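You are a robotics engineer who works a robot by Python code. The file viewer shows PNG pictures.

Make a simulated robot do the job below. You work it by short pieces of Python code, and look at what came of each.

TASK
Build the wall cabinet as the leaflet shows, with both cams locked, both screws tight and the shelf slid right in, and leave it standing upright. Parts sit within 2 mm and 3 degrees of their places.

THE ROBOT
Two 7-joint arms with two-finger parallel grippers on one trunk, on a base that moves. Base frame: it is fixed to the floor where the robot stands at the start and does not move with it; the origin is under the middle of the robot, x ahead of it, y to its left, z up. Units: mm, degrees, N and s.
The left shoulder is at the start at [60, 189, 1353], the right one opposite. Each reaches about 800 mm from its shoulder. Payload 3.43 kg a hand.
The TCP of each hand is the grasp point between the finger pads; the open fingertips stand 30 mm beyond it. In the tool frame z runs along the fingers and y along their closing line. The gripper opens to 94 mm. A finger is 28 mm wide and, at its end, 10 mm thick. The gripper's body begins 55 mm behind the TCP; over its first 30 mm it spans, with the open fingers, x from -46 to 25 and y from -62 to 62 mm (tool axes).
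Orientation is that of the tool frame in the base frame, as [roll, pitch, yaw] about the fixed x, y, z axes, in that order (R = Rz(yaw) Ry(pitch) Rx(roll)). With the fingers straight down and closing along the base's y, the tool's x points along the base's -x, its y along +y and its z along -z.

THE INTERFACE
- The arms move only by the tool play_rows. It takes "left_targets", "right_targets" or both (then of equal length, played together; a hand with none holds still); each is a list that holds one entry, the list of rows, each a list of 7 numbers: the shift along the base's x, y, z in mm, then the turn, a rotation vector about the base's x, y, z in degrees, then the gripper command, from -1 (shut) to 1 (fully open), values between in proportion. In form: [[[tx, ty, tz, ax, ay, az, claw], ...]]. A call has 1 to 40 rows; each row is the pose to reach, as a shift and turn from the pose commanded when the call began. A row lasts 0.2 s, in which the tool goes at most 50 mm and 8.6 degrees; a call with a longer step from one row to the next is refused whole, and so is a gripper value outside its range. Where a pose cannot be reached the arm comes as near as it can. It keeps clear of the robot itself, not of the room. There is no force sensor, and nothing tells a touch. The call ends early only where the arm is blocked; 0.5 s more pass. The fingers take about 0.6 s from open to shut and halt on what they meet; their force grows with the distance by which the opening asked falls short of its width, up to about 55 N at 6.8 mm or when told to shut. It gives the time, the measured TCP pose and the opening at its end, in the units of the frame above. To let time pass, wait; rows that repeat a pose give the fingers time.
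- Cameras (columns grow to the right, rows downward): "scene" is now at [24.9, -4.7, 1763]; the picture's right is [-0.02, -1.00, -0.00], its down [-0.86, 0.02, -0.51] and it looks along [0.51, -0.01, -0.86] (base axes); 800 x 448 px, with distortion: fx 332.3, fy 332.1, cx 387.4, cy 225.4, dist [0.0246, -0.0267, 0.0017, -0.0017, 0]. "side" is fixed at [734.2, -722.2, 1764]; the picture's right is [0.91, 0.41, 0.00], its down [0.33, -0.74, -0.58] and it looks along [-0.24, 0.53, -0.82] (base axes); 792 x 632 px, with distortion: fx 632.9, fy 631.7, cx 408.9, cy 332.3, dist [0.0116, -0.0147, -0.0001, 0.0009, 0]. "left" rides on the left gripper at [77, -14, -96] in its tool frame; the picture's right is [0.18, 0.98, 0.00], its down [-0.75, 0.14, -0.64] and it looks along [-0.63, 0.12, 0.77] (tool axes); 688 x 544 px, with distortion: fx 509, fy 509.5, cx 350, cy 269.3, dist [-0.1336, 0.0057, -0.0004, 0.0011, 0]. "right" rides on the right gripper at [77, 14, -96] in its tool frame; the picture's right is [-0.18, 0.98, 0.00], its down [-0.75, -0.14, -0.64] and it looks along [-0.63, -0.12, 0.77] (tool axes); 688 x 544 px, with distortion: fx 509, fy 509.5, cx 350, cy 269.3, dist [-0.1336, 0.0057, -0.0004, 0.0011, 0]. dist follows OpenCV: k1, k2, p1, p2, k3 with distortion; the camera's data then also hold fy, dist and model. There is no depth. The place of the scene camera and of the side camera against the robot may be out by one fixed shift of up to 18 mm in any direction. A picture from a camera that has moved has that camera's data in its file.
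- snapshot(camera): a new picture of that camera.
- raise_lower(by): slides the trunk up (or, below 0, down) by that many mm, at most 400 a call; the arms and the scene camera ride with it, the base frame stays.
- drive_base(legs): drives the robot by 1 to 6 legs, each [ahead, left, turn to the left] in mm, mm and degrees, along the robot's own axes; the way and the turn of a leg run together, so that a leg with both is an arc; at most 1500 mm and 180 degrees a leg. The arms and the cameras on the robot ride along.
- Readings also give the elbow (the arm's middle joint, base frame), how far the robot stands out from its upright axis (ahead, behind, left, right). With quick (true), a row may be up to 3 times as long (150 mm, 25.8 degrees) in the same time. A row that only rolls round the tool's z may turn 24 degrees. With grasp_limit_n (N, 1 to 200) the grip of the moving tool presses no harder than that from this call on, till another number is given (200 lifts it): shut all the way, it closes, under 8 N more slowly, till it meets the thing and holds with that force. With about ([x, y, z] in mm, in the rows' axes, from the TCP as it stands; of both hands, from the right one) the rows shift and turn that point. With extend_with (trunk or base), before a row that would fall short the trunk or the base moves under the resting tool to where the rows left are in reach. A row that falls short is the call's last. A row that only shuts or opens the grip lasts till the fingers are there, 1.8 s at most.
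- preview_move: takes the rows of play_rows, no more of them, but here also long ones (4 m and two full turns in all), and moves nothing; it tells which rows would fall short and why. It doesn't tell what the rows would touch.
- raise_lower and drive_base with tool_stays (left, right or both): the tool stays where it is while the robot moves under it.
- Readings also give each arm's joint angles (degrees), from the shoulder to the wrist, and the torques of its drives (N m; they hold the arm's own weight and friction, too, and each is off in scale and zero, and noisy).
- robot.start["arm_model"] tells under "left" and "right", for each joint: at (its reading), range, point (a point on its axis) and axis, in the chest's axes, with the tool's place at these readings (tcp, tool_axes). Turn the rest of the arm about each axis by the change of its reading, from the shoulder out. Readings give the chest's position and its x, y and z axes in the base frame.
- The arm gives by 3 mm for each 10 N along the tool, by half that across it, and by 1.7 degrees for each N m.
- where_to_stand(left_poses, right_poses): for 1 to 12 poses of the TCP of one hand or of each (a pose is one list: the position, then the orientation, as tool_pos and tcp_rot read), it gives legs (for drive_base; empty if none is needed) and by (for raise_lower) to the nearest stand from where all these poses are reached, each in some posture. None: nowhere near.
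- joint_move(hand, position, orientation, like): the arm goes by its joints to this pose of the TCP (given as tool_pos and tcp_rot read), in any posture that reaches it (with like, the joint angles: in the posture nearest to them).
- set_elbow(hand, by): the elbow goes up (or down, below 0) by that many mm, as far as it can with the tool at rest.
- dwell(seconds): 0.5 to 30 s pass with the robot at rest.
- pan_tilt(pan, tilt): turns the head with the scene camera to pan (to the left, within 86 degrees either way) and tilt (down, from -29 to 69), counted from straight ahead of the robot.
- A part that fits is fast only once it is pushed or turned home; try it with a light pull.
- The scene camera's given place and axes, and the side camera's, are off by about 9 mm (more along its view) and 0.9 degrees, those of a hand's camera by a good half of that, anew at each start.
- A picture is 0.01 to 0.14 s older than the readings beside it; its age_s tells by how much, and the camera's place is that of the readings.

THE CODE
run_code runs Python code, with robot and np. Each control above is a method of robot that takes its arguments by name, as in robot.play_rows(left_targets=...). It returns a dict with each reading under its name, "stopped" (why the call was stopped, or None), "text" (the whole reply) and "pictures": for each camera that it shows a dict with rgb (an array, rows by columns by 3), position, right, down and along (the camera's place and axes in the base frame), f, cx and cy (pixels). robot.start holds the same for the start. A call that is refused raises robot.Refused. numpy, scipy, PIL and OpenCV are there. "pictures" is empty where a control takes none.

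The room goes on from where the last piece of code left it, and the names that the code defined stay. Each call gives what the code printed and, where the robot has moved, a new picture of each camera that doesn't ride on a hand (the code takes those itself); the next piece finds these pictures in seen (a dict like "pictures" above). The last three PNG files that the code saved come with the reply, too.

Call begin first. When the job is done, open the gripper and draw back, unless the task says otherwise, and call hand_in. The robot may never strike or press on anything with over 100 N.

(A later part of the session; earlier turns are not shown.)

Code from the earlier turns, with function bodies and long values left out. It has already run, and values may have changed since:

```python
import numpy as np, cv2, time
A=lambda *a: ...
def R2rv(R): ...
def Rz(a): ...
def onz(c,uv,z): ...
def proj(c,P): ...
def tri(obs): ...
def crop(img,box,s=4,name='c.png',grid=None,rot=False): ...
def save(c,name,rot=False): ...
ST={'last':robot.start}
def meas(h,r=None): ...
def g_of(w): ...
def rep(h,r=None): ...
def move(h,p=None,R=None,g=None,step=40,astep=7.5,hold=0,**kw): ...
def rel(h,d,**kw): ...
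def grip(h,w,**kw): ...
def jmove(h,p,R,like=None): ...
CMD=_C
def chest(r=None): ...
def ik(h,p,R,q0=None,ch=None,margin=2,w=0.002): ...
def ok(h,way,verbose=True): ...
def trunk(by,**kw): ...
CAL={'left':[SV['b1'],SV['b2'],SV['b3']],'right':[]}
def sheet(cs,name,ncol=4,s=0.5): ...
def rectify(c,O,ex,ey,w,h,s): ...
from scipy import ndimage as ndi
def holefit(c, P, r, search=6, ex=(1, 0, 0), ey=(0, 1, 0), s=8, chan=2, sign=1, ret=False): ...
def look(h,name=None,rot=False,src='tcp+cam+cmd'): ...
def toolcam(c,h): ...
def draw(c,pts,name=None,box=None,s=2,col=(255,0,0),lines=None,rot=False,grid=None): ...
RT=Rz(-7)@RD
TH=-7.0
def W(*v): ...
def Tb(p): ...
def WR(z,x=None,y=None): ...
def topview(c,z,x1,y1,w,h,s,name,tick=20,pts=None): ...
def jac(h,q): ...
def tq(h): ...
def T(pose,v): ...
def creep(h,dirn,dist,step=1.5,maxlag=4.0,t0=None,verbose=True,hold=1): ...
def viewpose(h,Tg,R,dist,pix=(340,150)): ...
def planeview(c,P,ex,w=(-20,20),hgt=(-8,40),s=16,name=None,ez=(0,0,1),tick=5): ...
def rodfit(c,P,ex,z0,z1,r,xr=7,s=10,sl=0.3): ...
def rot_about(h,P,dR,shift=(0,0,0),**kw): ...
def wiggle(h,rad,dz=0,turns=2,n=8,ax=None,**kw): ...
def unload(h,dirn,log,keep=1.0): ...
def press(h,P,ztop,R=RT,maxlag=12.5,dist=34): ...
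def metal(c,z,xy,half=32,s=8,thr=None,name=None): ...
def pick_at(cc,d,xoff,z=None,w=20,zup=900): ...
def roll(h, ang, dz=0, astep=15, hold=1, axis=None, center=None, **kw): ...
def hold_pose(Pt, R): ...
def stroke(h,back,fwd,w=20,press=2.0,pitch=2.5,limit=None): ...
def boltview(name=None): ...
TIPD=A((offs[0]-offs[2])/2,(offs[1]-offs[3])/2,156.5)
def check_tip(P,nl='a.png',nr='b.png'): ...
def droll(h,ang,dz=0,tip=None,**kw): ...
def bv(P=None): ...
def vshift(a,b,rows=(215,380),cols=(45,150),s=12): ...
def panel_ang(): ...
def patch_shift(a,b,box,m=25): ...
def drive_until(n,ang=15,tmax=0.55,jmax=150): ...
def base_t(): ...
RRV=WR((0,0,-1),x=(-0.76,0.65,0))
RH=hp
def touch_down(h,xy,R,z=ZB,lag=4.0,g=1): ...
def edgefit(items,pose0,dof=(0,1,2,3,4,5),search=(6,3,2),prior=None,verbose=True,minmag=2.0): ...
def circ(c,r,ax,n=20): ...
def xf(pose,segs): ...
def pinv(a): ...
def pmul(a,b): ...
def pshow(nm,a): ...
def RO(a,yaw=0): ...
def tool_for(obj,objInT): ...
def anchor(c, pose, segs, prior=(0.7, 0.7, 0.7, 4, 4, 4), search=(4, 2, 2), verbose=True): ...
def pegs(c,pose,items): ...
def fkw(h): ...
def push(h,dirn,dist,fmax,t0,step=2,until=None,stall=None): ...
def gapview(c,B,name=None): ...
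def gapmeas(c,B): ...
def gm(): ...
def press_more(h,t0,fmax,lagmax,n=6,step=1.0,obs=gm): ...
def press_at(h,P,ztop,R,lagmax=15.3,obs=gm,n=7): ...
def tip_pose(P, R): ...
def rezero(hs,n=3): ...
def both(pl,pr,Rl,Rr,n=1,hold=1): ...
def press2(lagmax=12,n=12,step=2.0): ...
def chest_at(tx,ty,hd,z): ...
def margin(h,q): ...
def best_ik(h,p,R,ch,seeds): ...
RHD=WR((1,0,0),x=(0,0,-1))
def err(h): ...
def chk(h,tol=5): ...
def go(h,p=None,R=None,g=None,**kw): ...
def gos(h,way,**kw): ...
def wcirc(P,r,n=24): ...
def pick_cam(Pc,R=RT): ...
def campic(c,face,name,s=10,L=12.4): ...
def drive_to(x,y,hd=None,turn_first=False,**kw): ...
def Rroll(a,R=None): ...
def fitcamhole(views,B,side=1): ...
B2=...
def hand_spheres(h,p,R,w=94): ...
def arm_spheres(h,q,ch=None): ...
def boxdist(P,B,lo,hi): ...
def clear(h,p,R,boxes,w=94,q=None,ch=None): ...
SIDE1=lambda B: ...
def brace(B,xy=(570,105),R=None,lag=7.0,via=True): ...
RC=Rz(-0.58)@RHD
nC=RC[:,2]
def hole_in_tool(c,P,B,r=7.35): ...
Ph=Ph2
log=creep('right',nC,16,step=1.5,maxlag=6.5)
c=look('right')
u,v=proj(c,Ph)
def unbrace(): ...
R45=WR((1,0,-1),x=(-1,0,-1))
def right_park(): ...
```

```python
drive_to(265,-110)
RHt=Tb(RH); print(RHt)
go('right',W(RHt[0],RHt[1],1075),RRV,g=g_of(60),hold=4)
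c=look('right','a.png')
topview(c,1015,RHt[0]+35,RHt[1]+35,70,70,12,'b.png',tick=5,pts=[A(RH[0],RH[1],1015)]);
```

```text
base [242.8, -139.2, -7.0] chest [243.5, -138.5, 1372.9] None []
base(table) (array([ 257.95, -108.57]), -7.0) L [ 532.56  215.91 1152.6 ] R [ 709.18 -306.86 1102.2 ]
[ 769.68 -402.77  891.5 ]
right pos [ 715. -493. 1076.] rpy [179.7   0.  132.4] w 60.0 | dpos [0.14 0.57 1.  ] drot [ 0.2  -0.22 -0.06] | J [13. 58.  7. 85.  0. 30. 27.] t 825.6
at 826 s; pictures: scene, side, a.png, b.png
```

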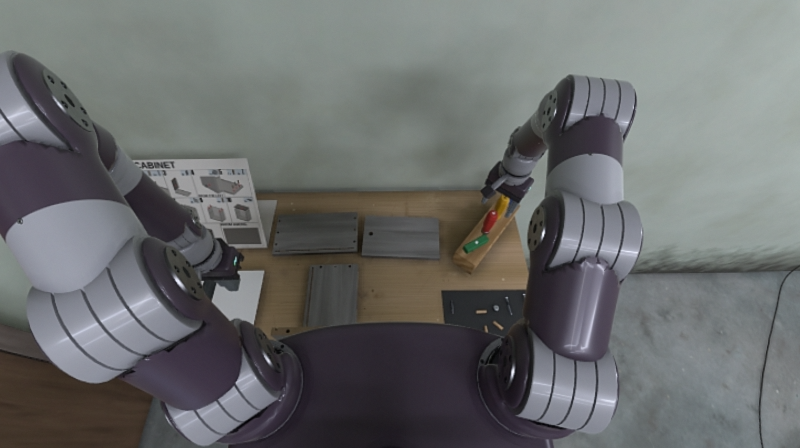

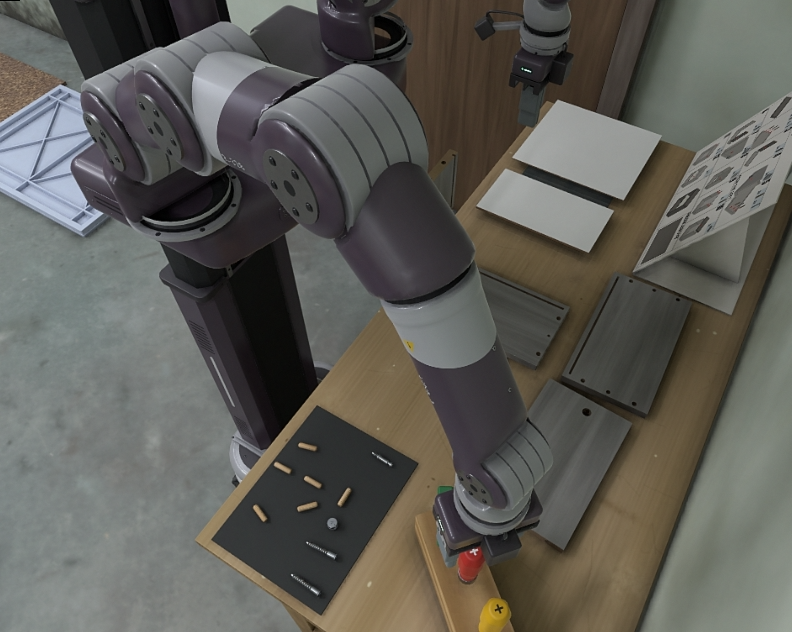

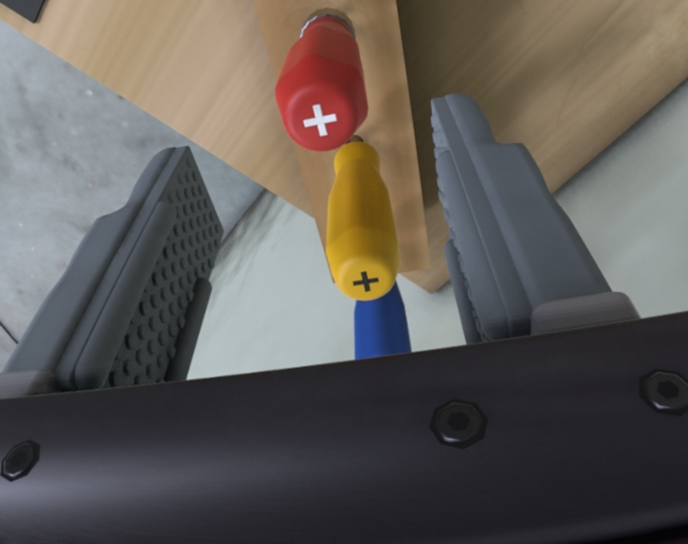

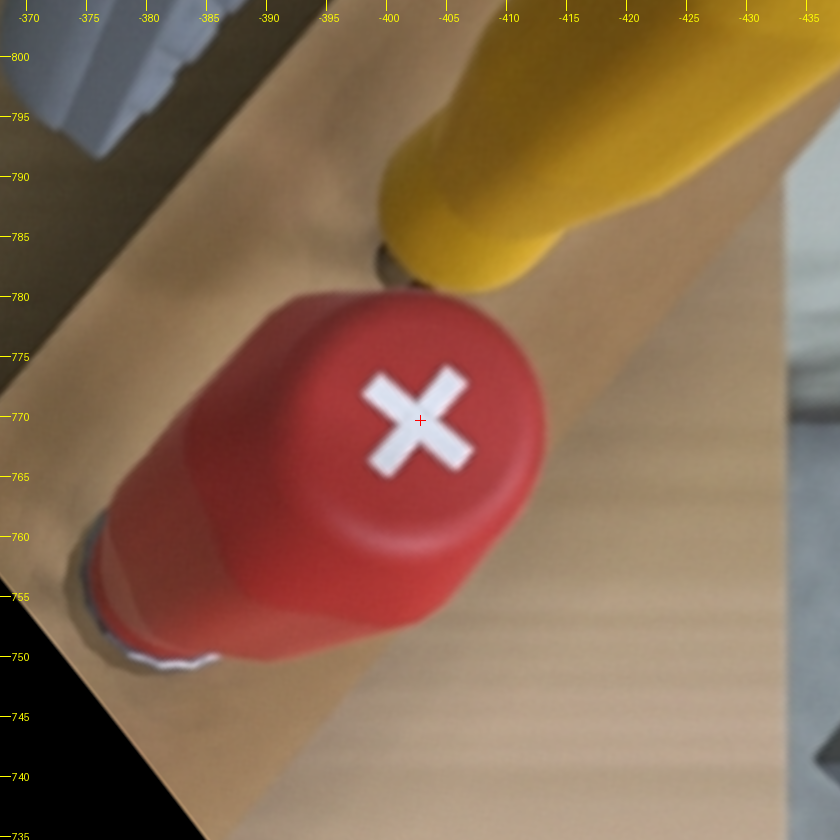

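```python
def pick_driver(xy):
    move('right',W(*xy,1040),RRV,g=g_of(50),step=20,quiet=True,hold=1)
    move('right',W(*xy,982),RRV,step=15,hold=3)
    grip('right',0)
    move('right',W(*xy,1060),RRV,step=15,quiet=True)
    move('right',W(*xy,1150),RRV,step=25,hold=3)
    c=look('right'); return c
c=pick_driver((769.6,-402.7))
draw(c,[T(c['pose'],TIPD)],'a.png',(290,10,370,90),10,grid=10); save(c,'b.png')
```

```text
right pos [ 714.2 -494.6  981.8] rpy [179.8  -0.1 132.4] w 50.1 | dpos [-0.59 -1.11 -0.2 ] drot [ 0.21 -0.08 -0.06] | J [13. 72.  8. 75.  1. 25. 27.] t 828.1 
right pos [ 714.6 -494.5  981.9] rpy [179.9  -0.2 132.4] w 26.8 | dpos [-0.19 -1.01 -0.1 ] drot [ 0.22  0.06 -0.06] | J [13. 72.  8. 75.  0. 25. 27.] t 829.1 
right pos [ 716.  -493.1 1149.6] rpy [179.9  -0.2 132.4] w 26.8 | dpos [ 1.21  0.39 -0.4 ] drot [ 0.22  0.06 -0.06] | J [13. 48.  6. 88.  0. 38. 27.] t 832.2
at 832 s; pictures: scene, side, a.png, b.png
```

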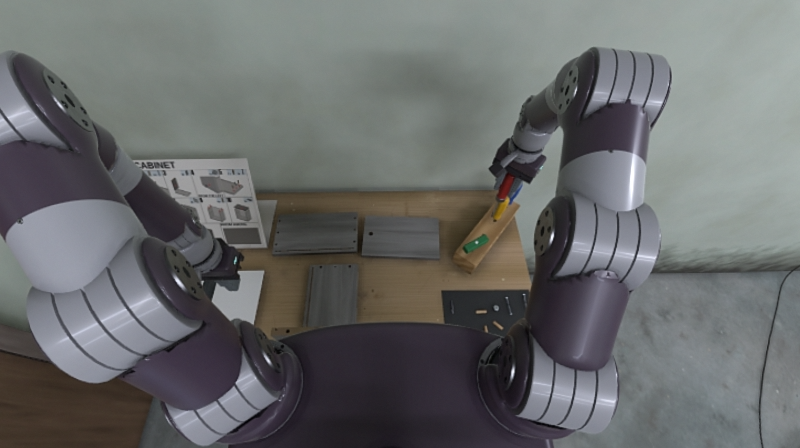

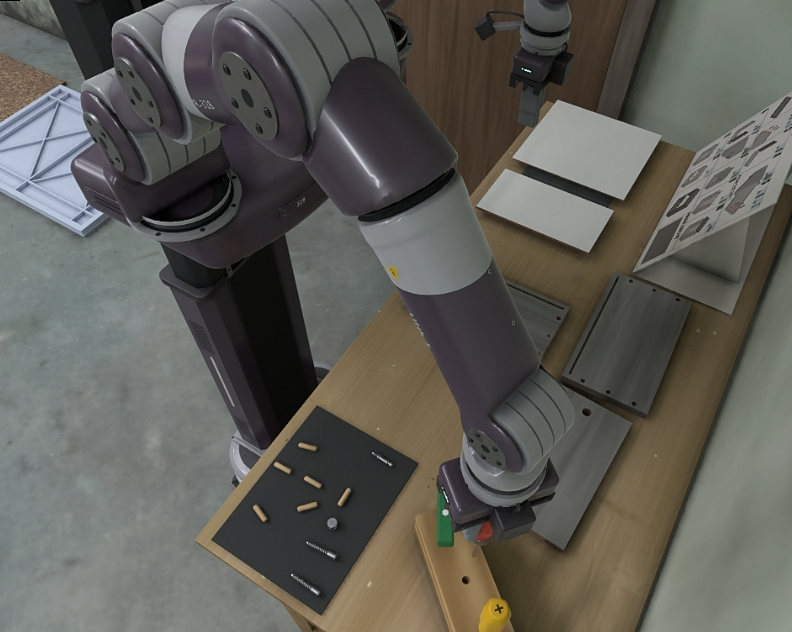

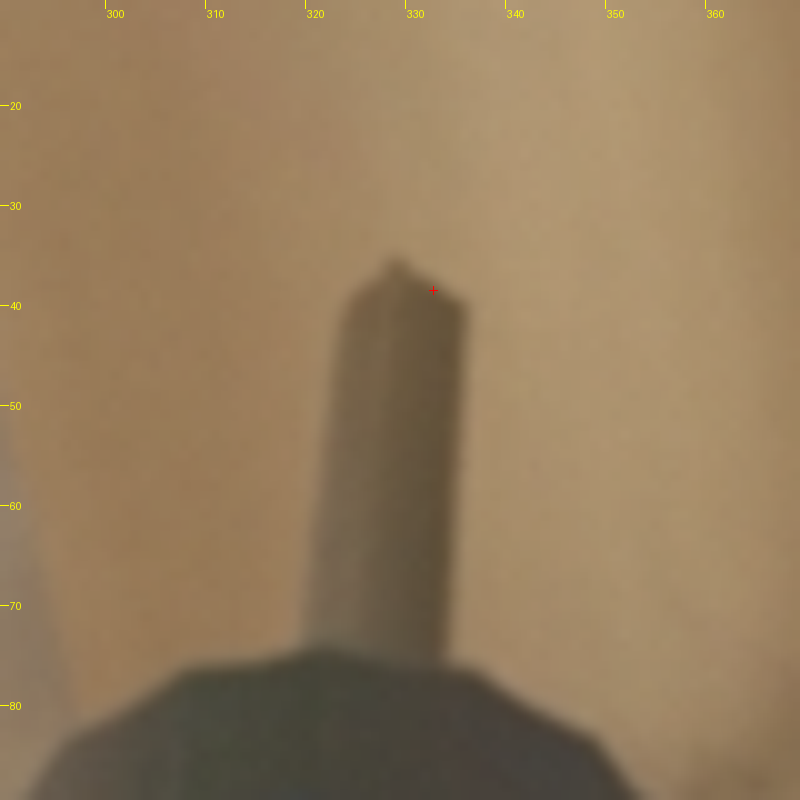

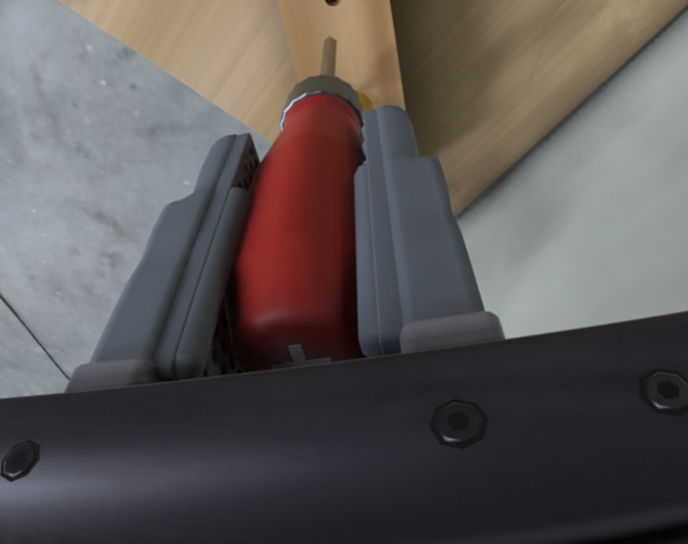

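```python
tc=toolcam(CAL['right'][0],'right'); TIPD=onz(tc,(330.0,37.6),156.5); print(TIPD)
go('right',W(690,-320,1150),RT,quiet=True,hold=1)
drive_to(-120,-100)
drive_to(-122,221,TH-35,turn_first=True)
trunk(1280-chest()[0][2])
print(Tb(CMD['left'][0]),Tb(CMD['right'][0]))
print(ok('right',[(W(130,-130,980),R45),(W(215,40,880),RHD),(W(245,58,861),RHD)]))
```

```text
[ -0.4   -0.53 156.5 ]
base [-129.9, -87.0, -7.2] chest [-130.8, -84.8, 1374.3] None []
base(table) (array([-118.33, -102.18]), -7.2) L [ 152.44  225.66 1152.7 ] R [ 310.1  -309.21 1149.9 ]
base [-97.4, 233.5, -41.4] chest [-96.4, 235.7, 1373.2] None []
base(table) (array([-125.22,  219.78]), -41.4) L [ 284.12  337.24 1151.2 ] R [ 109.92 -193.65 1150.  ]
chest [-96.6, 235.7, 1281.1] None []
[ 282.73  337.07 1060.7 ] [ 108.02 -192.97 1057.9 ]
PREVIEW right hand would fall short: row 4, 5, 6, 7 (row 4: joint 3, 7 at its end (1 is at the shoulder); short by 60.0 mm and 13.0 degrees; another posture of the arm reaches the last pose; with extend_with the robot looks for a place from which the rows are in reach)
False
at 846 s; pictures: scene, side
```

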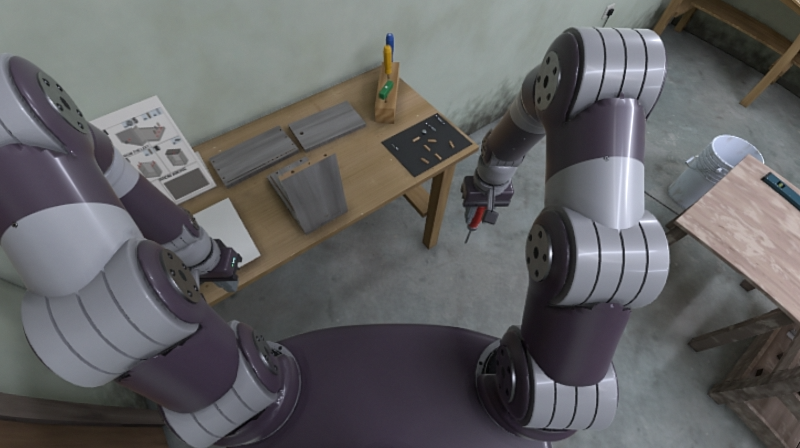

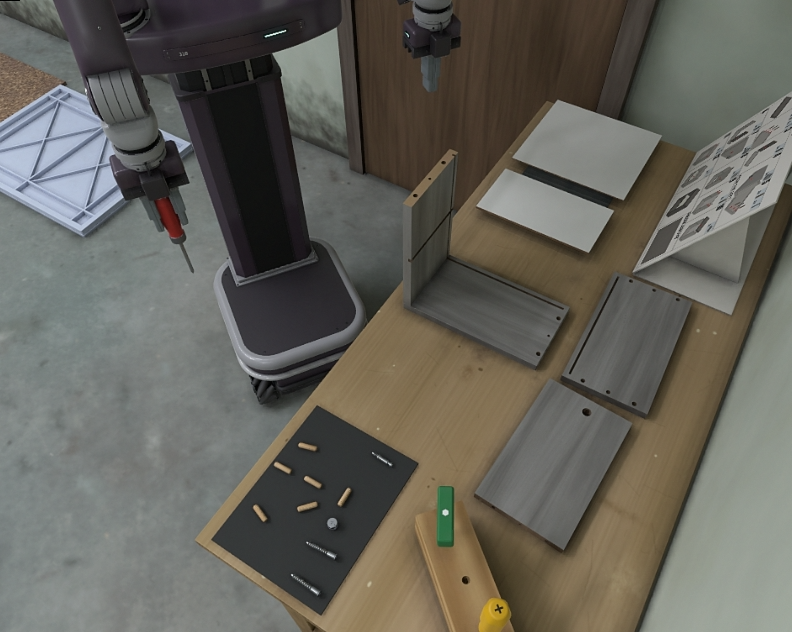

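```python
q,e=ik('right',W(150,-130,970),R45,A(-20,70,30,80,10,-50,0)); print(q,e)
jmove('right',W(150,-130,970),R45,like=q)
gos('right',[(W(215,20,885),RHD),(W(245,57,861),RHD)],step=30,hold=3)
c=look('right','a.png')
log=brace(B2,xy=(573,105),lag=9)
```

```text
[  6.62  45.59  34.41 112.64 -34.84 -55.03 -10.04] 0.00013025524129535798
Traceback (most recent call last):
  File "code127", line 2, in <module>
    jmove('right',W(150,-130,970),R45,like=q)
    ~~~~~^^^^^^^^^^^^^^^^^^^^^^^^^^^^^^^^^^^^
Refused: it found no way there; nothing moved
at 846 s; pictures: scene, side
```

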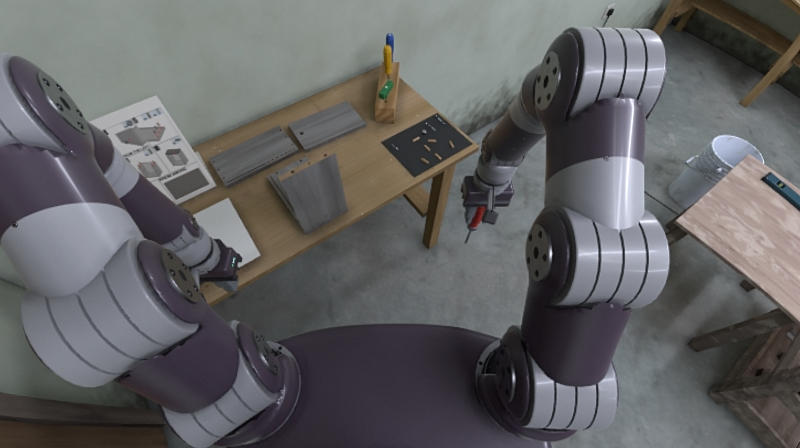

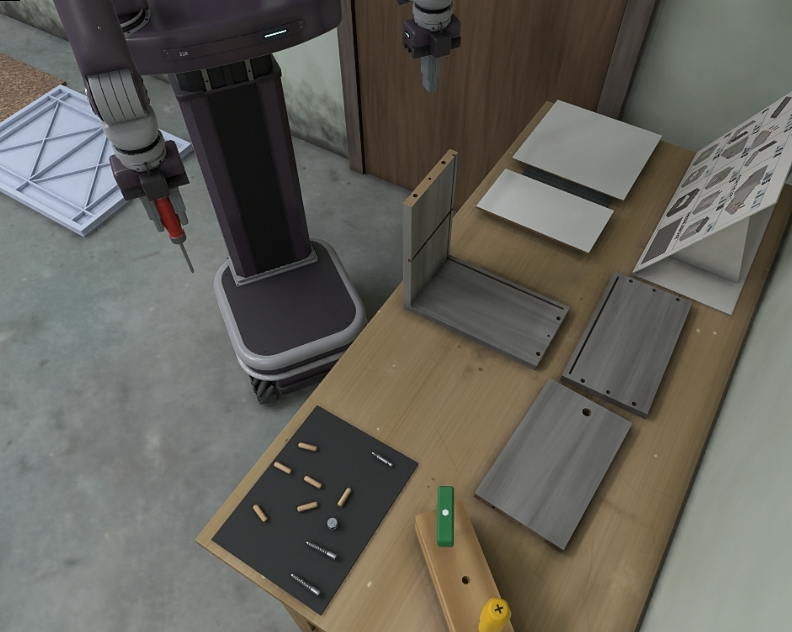

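```python
Rn=CMD['right'][1]
way=[(W(44,-150,960),Rz(-35)@RT),(W(100,-170,920),Rz(-35)@R45),(W(170,-90,900),R45),(W(215,20,880),RHD),(W(245,57,861),RHD)]
print(ok('right',way))
gos('right',way,step=30,hold=3)
c=look('right','a.png')
log=brace(B2,xy=(573,105),lag=9)
```

```text
True
right pos [250.5  25.8 860.3] rpy [-165.    89.7 -171.9] w 26.8 | dpos [ 0.38 -0.92 -0.7 ] drot [-0.04  0.3   0.1 ] | J [ -41.   94.   42.   56.    6. -102.    1.] t 851.6 
left pos [581.7  40.4 891.7] rpy [-179.7   35.   103.4] w 0.0 | dpos [ 1.47  0.42 -1.7 ] drot [-0.06  0.24  0.23] | J [ 21.  80.  28.  26.  53.  37. -97.] t 857.6 
2.0 lag -0.4 e [ 1.93 -0.31 -0.38] F [-4.  0.  6.] p [582.5  39.2 869.8] w 0.0
4.0 lag 0.7 e [ 1.6  -0.64  0.66] F [-5.  1. 15.] p [582.5  39.3 869.7] w 0.0
6.0 lag 2.6 e [ 1.56 -0.62  2.64] F [-6.  1. 16.] p [582.5  39.3 869.7] w 0.0
8.0 lag 5.7 e [ 2.58 -0.93  5.7 ] F [-5. -0. 19.] p [582.5  39.3 869.6] w 0.0
10.0 lag 7.3 e [ 2.59 -0.5   7.28] F [-8.  1. 25.] p [582.4  39.4 869.6] w 0.0
12.0 lag 9.1 e [ 1.86 -0.77  9.07] F [-11.   3.  36.] p [582.4  39.5 869.6] w 0.0
at 862 s; pictures: scene, side, a.png
```

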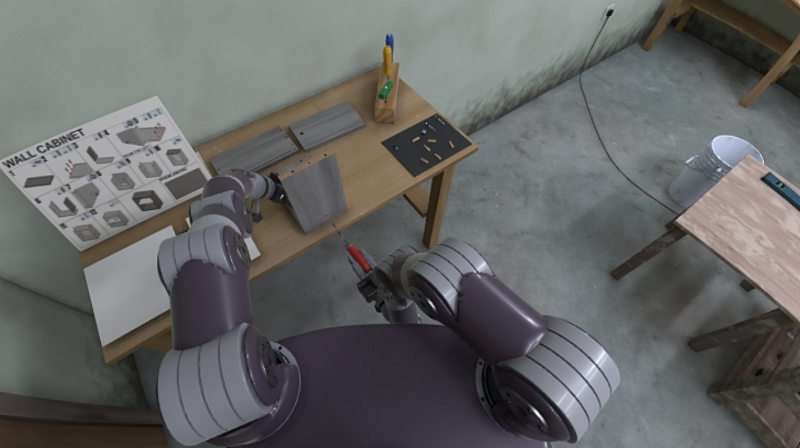

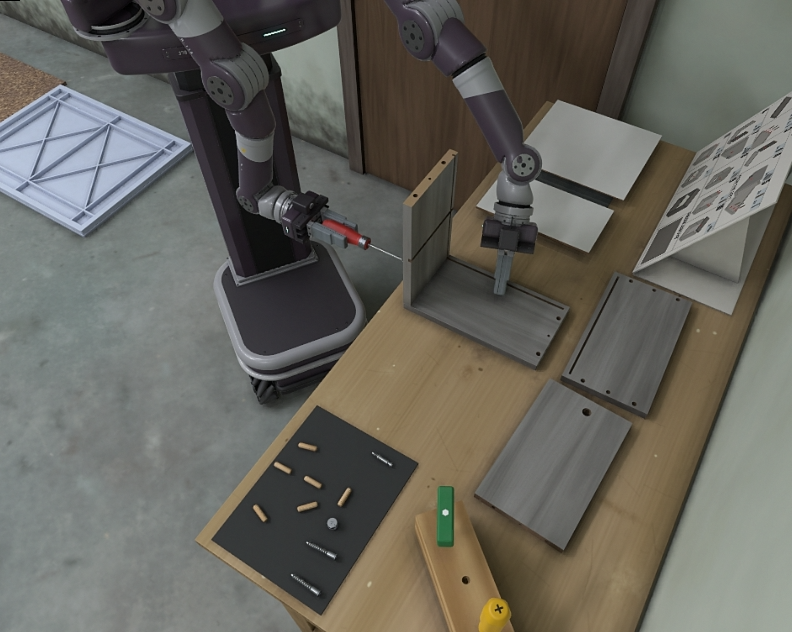

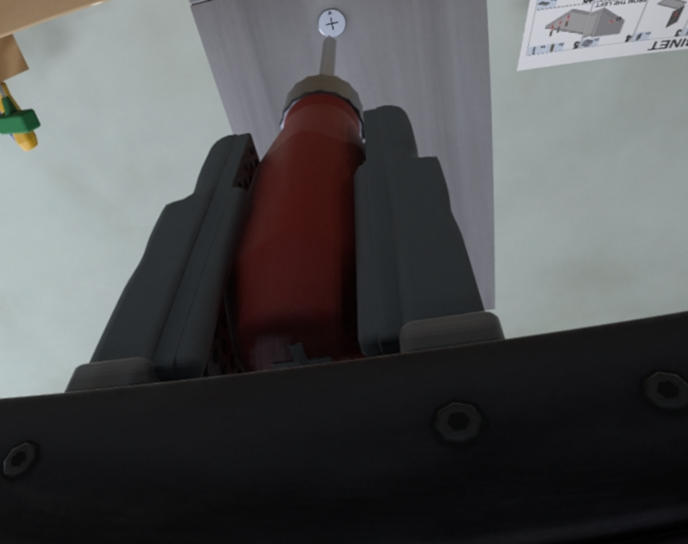

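```python
def cam_fit(c,P,B,search=6):
    f=holefit(c,P,7.3,search=search,ex=B[1][:,0],ey=(0,0,1),chan=1,sign=-1); v=T(pinv(c['pose']),f['P']); print('cam',Tb(f['P']),'in tool',v,'r',round(f['r'],2),round(f['rms'],2)); return f,v
def drv_pose(P,R,gap): return P-R@(TIPD+A(0,0,gap))
Pk=Ph+W(3,-1,0); obs=[]; vs=[]
for a in (0,70,-90):
    Rr=RC@Rz(a); go('right',drv_pose(Pk,Rr,38),Rr,step=15,astep=8,hold=5,quiet=True); c=look('right'); f,v=cam_fit(c,Pk,B2); obs.append((c,f['uv'])); vs.append(crop(c,(290,0,370,80),5,None))
Pk,res=tri(obs); print(Tb(Pk),res)
move('right',drv_pose(Pk,Rr,3),Rr,step=8,hold=5)
c=look('right'); vs.append(draw(c,[Pk,T(c['pose'],TIPD)],None,(290,0,370,80),5)); print('cam in tool',T(pinv(c['pose']),Pk)-TIPD)
sheet([np.array(v) for v in vs],'a.png',2,1.2)
```

```text
cam [434.69  56.11 861.12] in tool [ -1.4   -0.74 193.4 ] r 6.96 0.19
cam [434.69  56.06 860.48] in tool [  1.08  -0.54 193.64] r 7.12 0.5
cam [434.63  50.62 865.55] in tool [  4.27  -6.04 193.64] r 6.73 0.76
[445.46  53.81 863.59] [1.43, 3.0, 3.14]
right pos [287.6  18.7 860.5] rpy [-90.1   0.  -97.5] w 26.8 | dpos [-2.94 -1.06 -2.56] drot [0.01 0.1  0.08] | J [-40.  96.  37.  52.   5. -95. -90.] t 874.2 
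cam in tool [-1.11 -1.83  4.95]
at 874 s; pictures: scene, side, a.png
```

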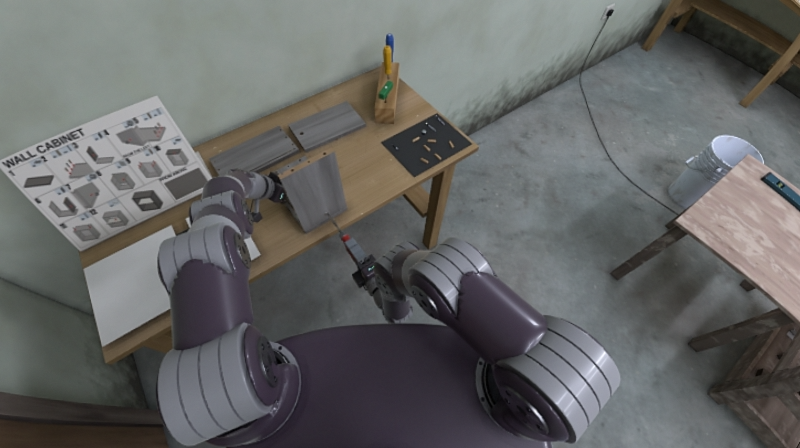

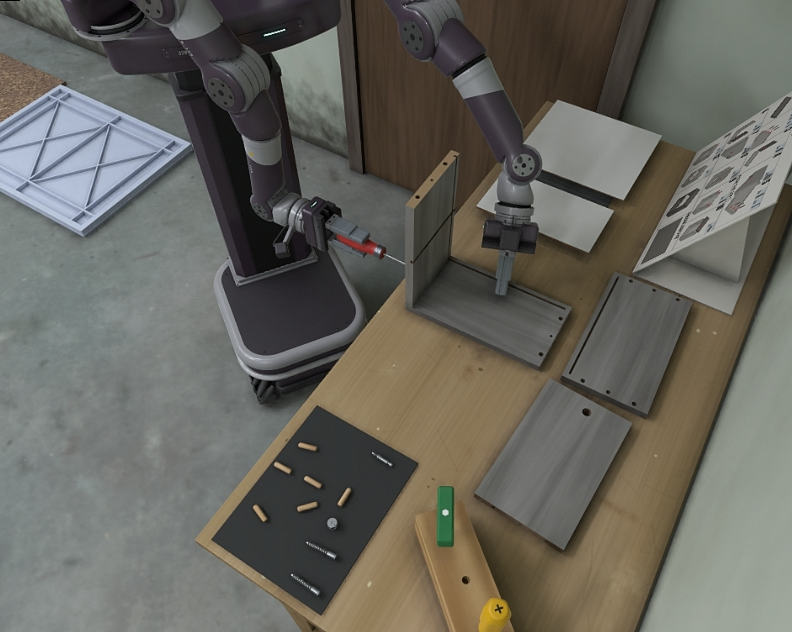

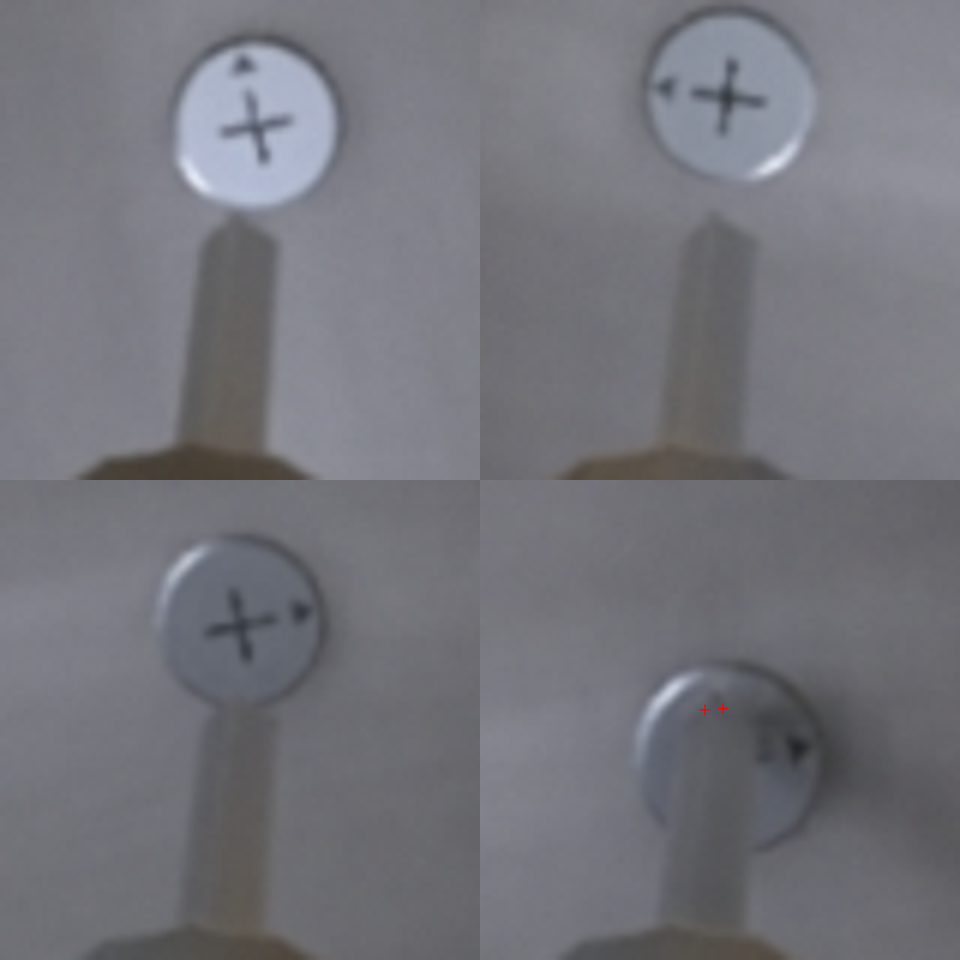

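```python
rel('right',-nC*42,step=12,hold=5); rep('left')
def crossfit(c,P,ex,ey,search=7,s=8,arm=3.1,angs=range(-44,46,4),name=None):
    ex=A(ex); ey=A(ey); Wd=search+6; O=A(P)-Wd*ex-Wd*ey
    im=rectify(c,O,ex,ey,2*Wd,2*Wd,s); g=im.astype(np.float32).mean(2)
    n=int(4.2*s); Y,X=np.mgrid[-n:n+1,-n:n+1]/s; best=(-9,)
    for a in angs:
        ca,sa=np.cos(np.radians(a)),np.sin(np.radians(a)); U=X*ca+Y*sa; V=-X*sa+Y*ca
        t=((np.abs(U)<arm)&(np.abs(V)<.42))|((np.abs(V)<arm)&(np.abs(U)<.42)); t=-ndi.gaussian_filter(t.astype(np.float32),0.3*s)
        r=cv2.matchTemplate(g,t,cv2.TM_CCOEFF_NORMED); _,mx,_,loc=cv2.minMaxLoc(r)
        if mx>best[0]: best=(mx,a,loc[0]+n,loc[1]+n)
    Q=O+ex*best[2]/s+ey*best[3]/s
    return dict(P=Q,uv=proj(c,Q),ang=best[1],score=best[0])
def find_cross(P,B,rolls=(-90,0,70),gap=38,search=7):
    obs=[]; vs=[]
    for a in rolls:
        Rr=RC@Rz(a); go('right',drv_pose(P,Rr,gap),Rr,step=15,astep=8,hold=5,quiet=True); c=look('right')
        f=crossfit(c,P,B[1][:,0],(0,0,1),search); print(a,Tb(f['P']),'ang',f['ang'],'score',round(f['score'],2)); obs.append((c,f['uv'])); vs.append(np.array(draw(c,[f['P']],None,(290,0,370,80),5)))
    Q,res=tri(obs); print('cross',Tb(Q),res); sheet(vs,'a.png',3,1.0)
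    assert max(res)<0.9,'bad fit'
    return Q
Pk=find_cross(W(439,55.5,860.7),B2,rolls=(70,0,-90))
```

```text
right pos [249.4  23.5 860.8] rpy [-90.2  -0.1 -97.4] w 26.8 | dpos [ 0.49 -1.8  -2.26] drot [-0.07  0.21  0.18] | J [ -40.   94.   42.   56.    6. -101.  -89.] t 876.1 
left pos [584.9  39.4 867.9] rpy [179.6  35.7 103.1] w 0.0 | dpos [ 4.67 -0.58  8.5 ] drot [-0.61 -0.48  0.33] | J [ 21.  90.  21.  22.  52.  38. -96.] t 876.1 
70 [438.99  54.38 860.32] ang 0 score 0.96
0 [438.99  54.88 862.07] ang 0 score 0.97
-90 [439.01  56.75 861.57] ang 0 score 0.97
cross [433.43  55.52 860.72] [0.52, 0.2, 0.41]
at 888 s; pictures: scene, side, a.png
```

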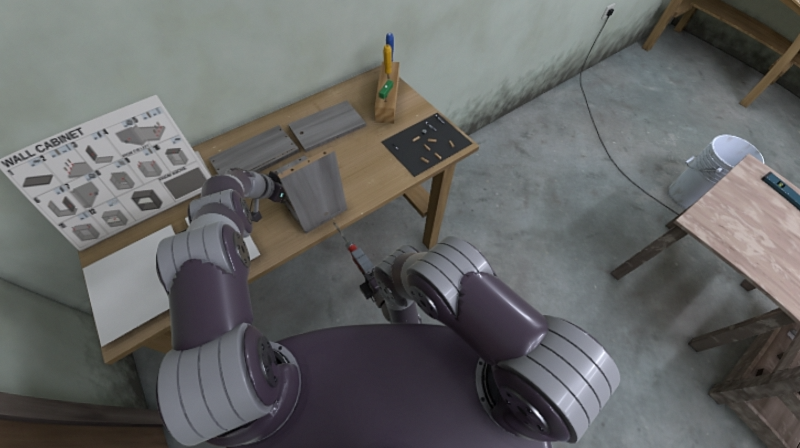

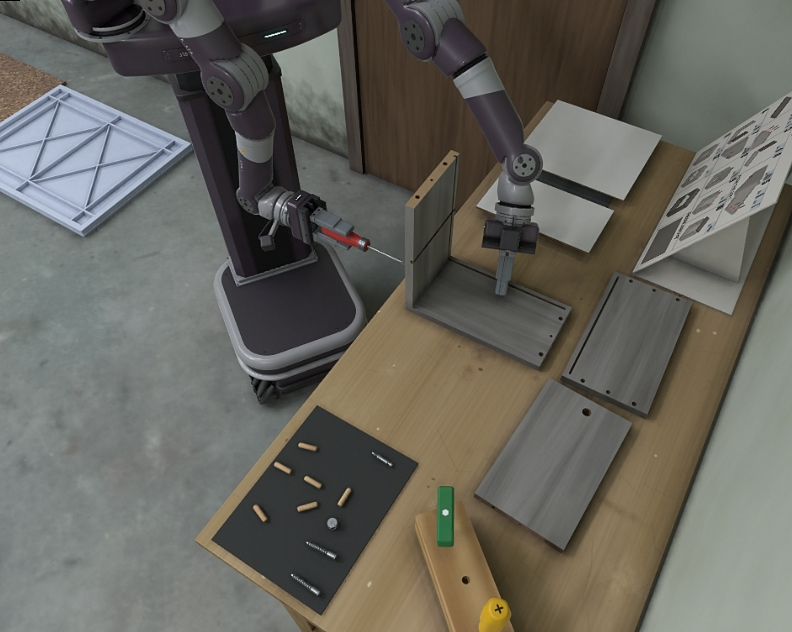

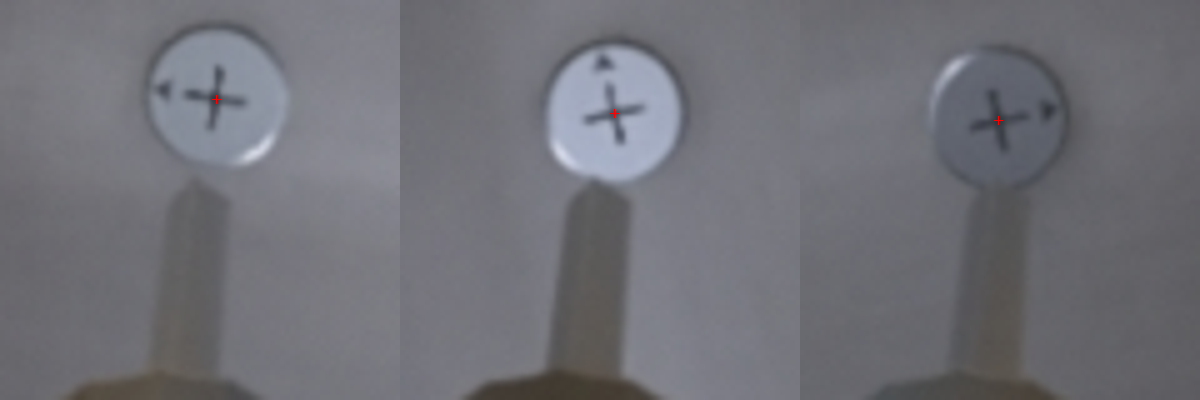

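```python
def cam_template(c,P,R,s=8):
    f=crossfit(c,P,R[:,0],R[:,1],7); O=f['P']-10*R[:,0]-10*R[:,1]
    t=rectify(c,O,R[:,0],R[:,1],20,20,s).astype(np.float32).mean(2)
    Y,X=np.mgrid[0:20*s,0:20*s]/s-10; m=((np.hypot(X,Y)<9.5)&~((np.abs(Y)<4.6)&(X<4.6))).astype(np.float32)
    return t,m,f
def cam_offset(c,tm,gap,s=8,sr=5):
    # lateral offset (tool x,y) of the cam centre from the tip axis, for a face 'gap' ahead of the tip
    p,R=c['pose']; P=T(c['pose'],TIPD+A(0,0,gap)); O=P-(10+sr)*(R[:,0]+R[:,1])
    g=rectify(c,O,R[:,0],R[:,1],20+2*sr,20+2*sr,s).astype(np.float32).mean(2)
    hp=lambda a:ndi.gaussian_filter(a,2)-ndi.gaussian_filter(a,10)
    r=cv2.matchTemplate(hp(g),hp(tm[0]),cv2.TM_CCOEFF_NORMED,mask=tm[1]); _,mx,_,loc=cv2.minMaxLoc(np.nan_to_num(r))
    return A(loc[0]/s-sr,loc[1]/s-sr,0),mx
Rr=CMD['right'][1]; Pk=W(436,55.5,860.7)
c=look('right'); tm=cam_template(c,Pk,Rr)
move('right',drv_pose(Pk,Rr,8),Rr,step=8,hold=5)
c=look('right'); d,mx=cam_offset(c,tm,8); print(d,mx); v1=np.array(draw(c,[T(c['pose'],TIPD),T(c['pose'],TIPD+d+A(0,0,8))],None,(300,8,360,68),8))
log=creep('right',nC,12,step=1.5,maxlag=2.2)
c=look('right'); d,mx=cam_offset(c,tm,0); print(d,mx,'tip',Tb(T(c['pose'],TIPD))); v2=np.array(draw(c,[T(c['pose'],TIPD),T(c['pose'],TIPD+d)],None,(300,8,360,68),8))
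sheet([v1,v2],'a.png',2,1.0)
```

```text
right pos [276.2  21.6 859.6] rpy [-90.1   0.  -97.5] w 26.8 | dpos [-0.2  -1.65 -0.57] drot [0.01 0.1  0.08] | J [-40.  94.  40.  52.   6. -96. -89.] t 889.9 
[-1.38 -1.62  0.  ] 0.971348762512207
1.5 lag -0.0 e [-0.25 -2.17 -2.26] F [-0.  0.  0.] p [277.1  21.5 857.6] w 26.8
3.0 lag -0.8 e [ 0.5  -1.96 -1.44] F [-1. -0.  1.] p [280.4  21.2 858.5] w 26.8
4.5 lag -0.7 e [ 0.56 -1.2  -1.43] F [-0. -1.  0.] p [281.4  21.8 858.3] w 26.8
6.0 lag -0.7 e [ 0.43 -2.26 -1.5 ] F [-1.  0.  0.] p [282.5  20.6 858.5] w 26.8
7.5 lag -0.9 e [ 0.72 -1.59 -0.49] F [-0.  0.  0.] p [284.2  20.9 860. ] w 26.8
9.0 lag -1.5 e [ 1.16 -2.48 -0.66] F [-0.  0. -0.] p [286.8  19.3 859.1] w 26.8
10.5 lag 0.1 e [-0.48 -2.62 -1.42] F [-3.  1.  1.] p [286.5  19.7 859. ] w 26.8
12.0 lag 1.5 e [-1.87 -2.44 -1.71] F [-5.  1.  1.] p [286.6  19.7 858.7] w 26.8
[-2.5  -1.25  0.  ] 0.9305257797241211 tip [438.96  54.14 859.82]
at 895 s; pictures: scene, side, a.png
```

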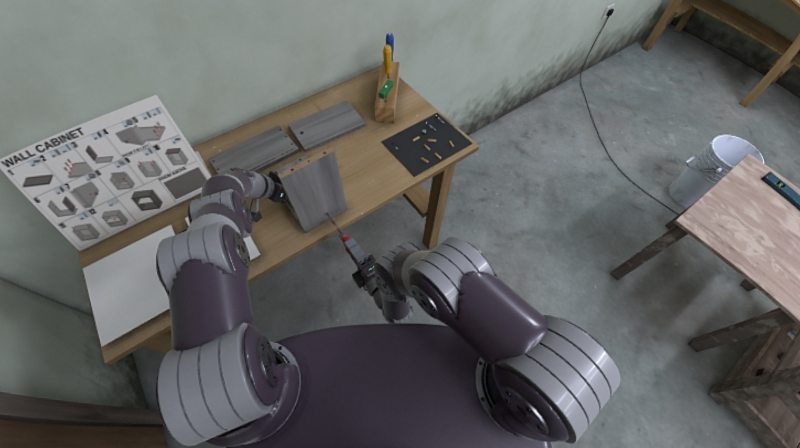

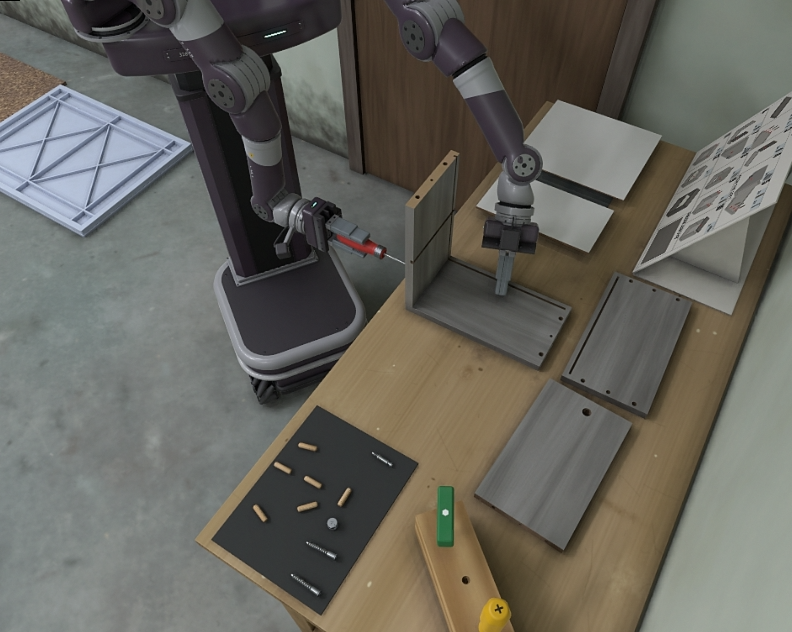

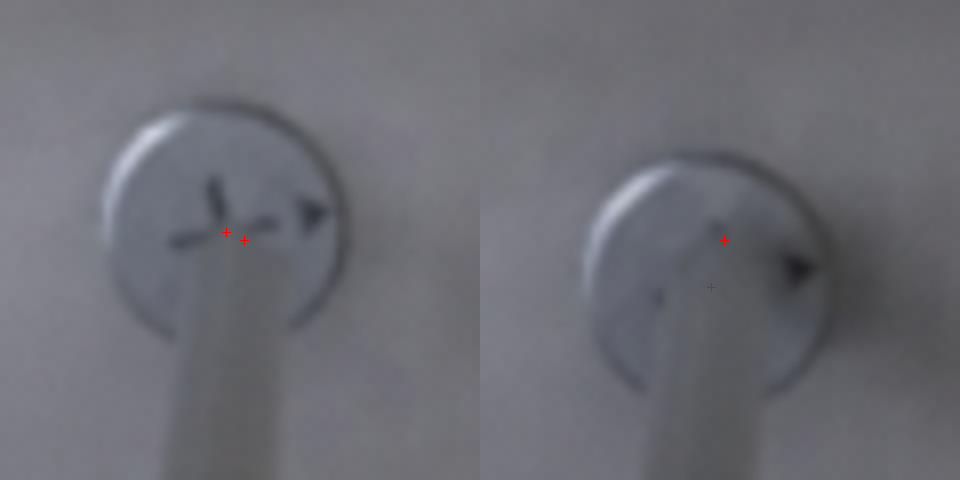

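```python
def tipshot(gap=0):
    c=look('right'); d,mx=cam_offset(c,tm,gap); print('offset',d,round(mx,2),'tip',Tb(T(c['pose'],TIPD)))
    return np.array(draw(c,[T(c['pose'],TIPD),T(c['pose'],TIPD+d+A(0,0,gap))],None,(300,8,360,68),8))
rel('right',-nC*6,step=6,hold=1,quiet=True)
rel('right',Rr@A(-2.0,-1.2,0),hold=4,quiet=True); v1=tipshot(4)
log=creep('right',nC,12,step=1.5,maxlag=2.8); v2=tipshot()
sheet([v1,v2],'a.png',2,1.0)
```

```text
offset [-0.25 -0.75  0.  ] 0.96 tip [434.8   56.56 860.88]
1.5 lag -2.1 e [ 1.87 -2.18 -1.1 ] F [-0.  0.  1.] p [286.3  22.5 860.1] w 26.8
3.0 lag -2.0 e [ 1.77 -1.56 -1.13] F [-0.  0.  0.] p [286.8  23.4 860.6] w 26.8
4.5 lag -1.6 e [ 1.22 -2.55 -1.22] F [-1.  0.  2.] p [287.8  23.  859.7] w 26.8
6.0 lag -1.0 e [ 0.8  -1.31 -1.66] F [-2.  1.  2.] p [288.7  22.9 859.5] w 26.8
7.5 lag 0.8 e [-0.89 -0.95 -1.98] F [-1. -0.  0.] p [289.1  23.3 859.3] w 26.8
9.0 lag 1.2 e [-1.32 -0.63 -1.15] F [-5.  0.  1.] p [289.1  23.1 859.9] w 26.8
10.5 lag 3.7 e [-3.85 -0.88 -2.29] F [-8.  2.  2.] p [289.1  22.7 859.2] w 26.8
offset [-0.62 -0.25  0.  ] 0.91 tip [442.04  57.05 860.79]
at 900 s; pictures: scene, side, a.png
```

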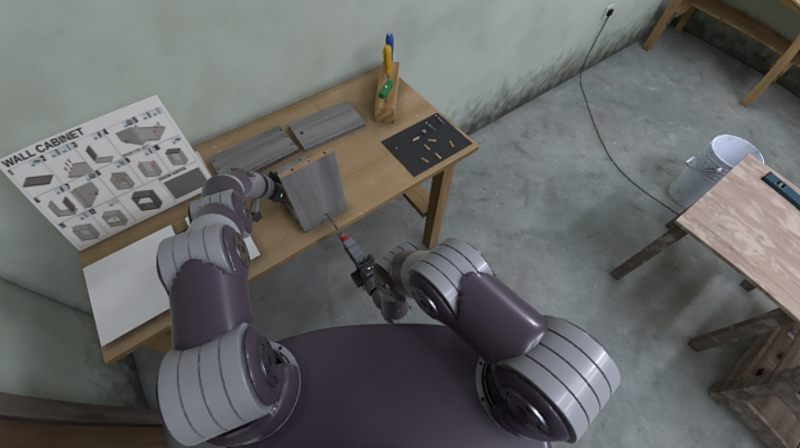

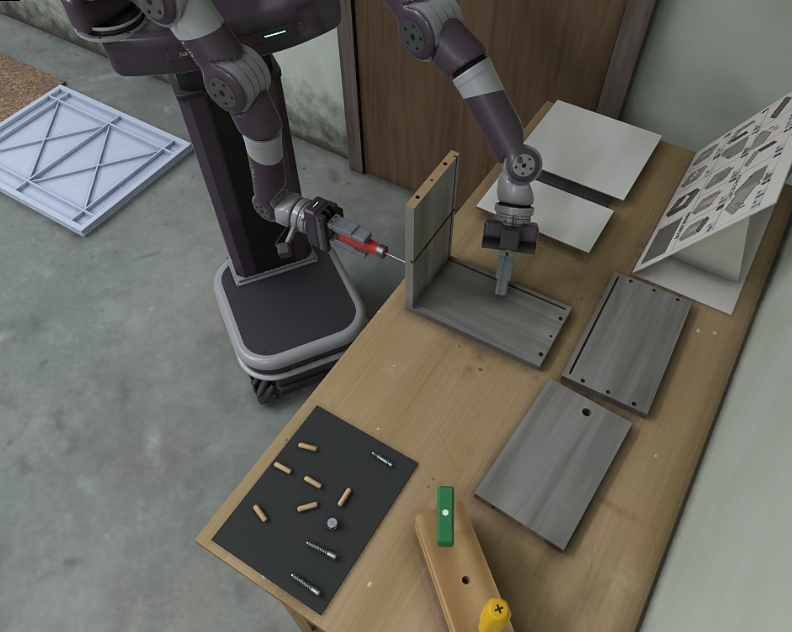

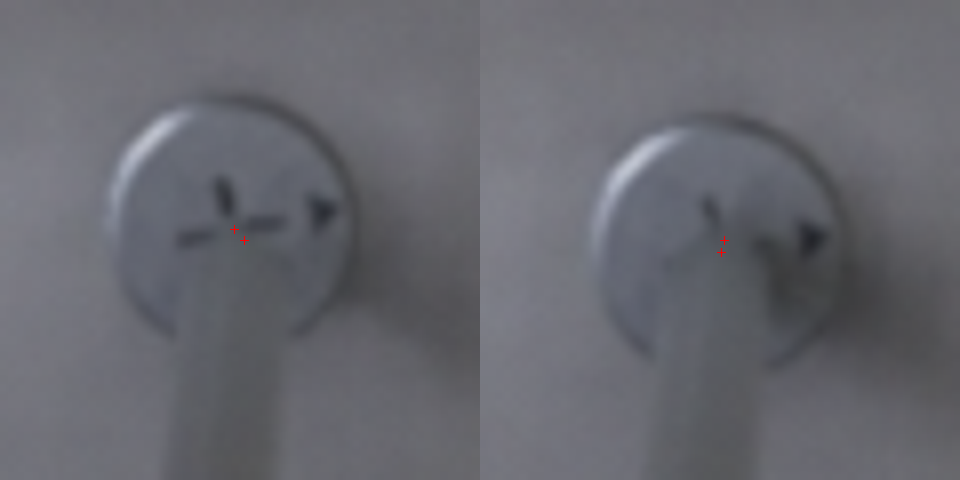

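```python
def camshot(c=None,s=9):
    c=c or look('right'); P=T(c['pose'],TIPD-A(0,0,2.5)); ex=np.cross(nC,A(0,0,1))
    im=rectify(c,P-12*ex+A(0,0,12),ex,A(0,0,-1),24,24,s).astype(float); lo,hi=np.percentile(im,[0.5,99.5])
    return np.clip((im-lo)/(hi-lo)*255,0,255).astype(np.uint8)
log=creep('right',nC,8,step=1.5,maxlag=6.5)
shots=[camshot()]; ang=0
def turn_steps(n,step=15,tmax=0.9):
    global ang
    for i in range(n):
        droll('right',step,astep=8,hold=1,quiet=True); ang+=step
        p,R=meas('right'); e=p-CMD['right'][0]; t7=tq('right')[6]
        print(ang,'t7 %.2f'%t7,'e',Tb(e),'drot',R2rv(CMD['right'][1].T@R),'w',ST['last']['right_grip_width'],'L',meas('left')[0]); shots.append(camshot())
        if abs(t7)>tmax: break
turn_steps(5)
sheet(shots,'a.png',6,1.0)
```

```text
1.3 lag 4.6 e [-4.86 -1.27 -1.64] F [-3. -0.  1.] p [289.5  21.6 860.4] w 26.8
2.7 lag 3.5 e [-3.79 -1.66 -2.09] F [-4. -2. -0.] p [292.2  21.9 859.8] w 26.8
4.0 lag 4.7 e [-4.96 -1.37 -2.08] F [-5. -1.  1.] p [292.4  22.  859.8] w 26.8
5.3 lag 5.7 e [-5.89 -1.26 -1.77] F [-6. -1.  3.] p [292.4  21.2 859.8] w 26.8
6.7 lag 6.4 e [-6.71 -1.78 -0.93] F [-8. -2.  3.] p [292.9  20.9 859.7] w 26.8
8.0 lag 6.0 e [-6.31 -1.88 -0.96] F [-7. -2.  2.] p [294.9  20.7 860.6] w 26.8
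15 t7 -0.05 e [-5.81 -1.67 -0.69] drot [ 0.33  0.5  -0.5 ] w 26.8 L [588.6  40.7 868.1]
30 t7 -0.02 e [-6.08 -2.08 -2.54] drot [ 0.71  0.19 -0.3 ] w 26.8 L [588.6  40.6 868.1]
45 t7 -0.03 e [-6.04 -2.65 -2.24] drot [ 0.68  0.08 -0.3 ] w 26.8 L [588.6  40.6 868.1]
60 t7 0.02 e [-5.54 -3.56 -1.99] drot [ 0.67 -0.19 -0.4 ] w 26.8 L [588.6  40.6 868.1]
75 t7 -0.01 e [-5.57 -3.51 -1.98] drot [ 0.77 -0.38  0.01] w 26.8 L [588.6  40.6 868.1]
at 908 s; pictures: scene, side, a.png
```

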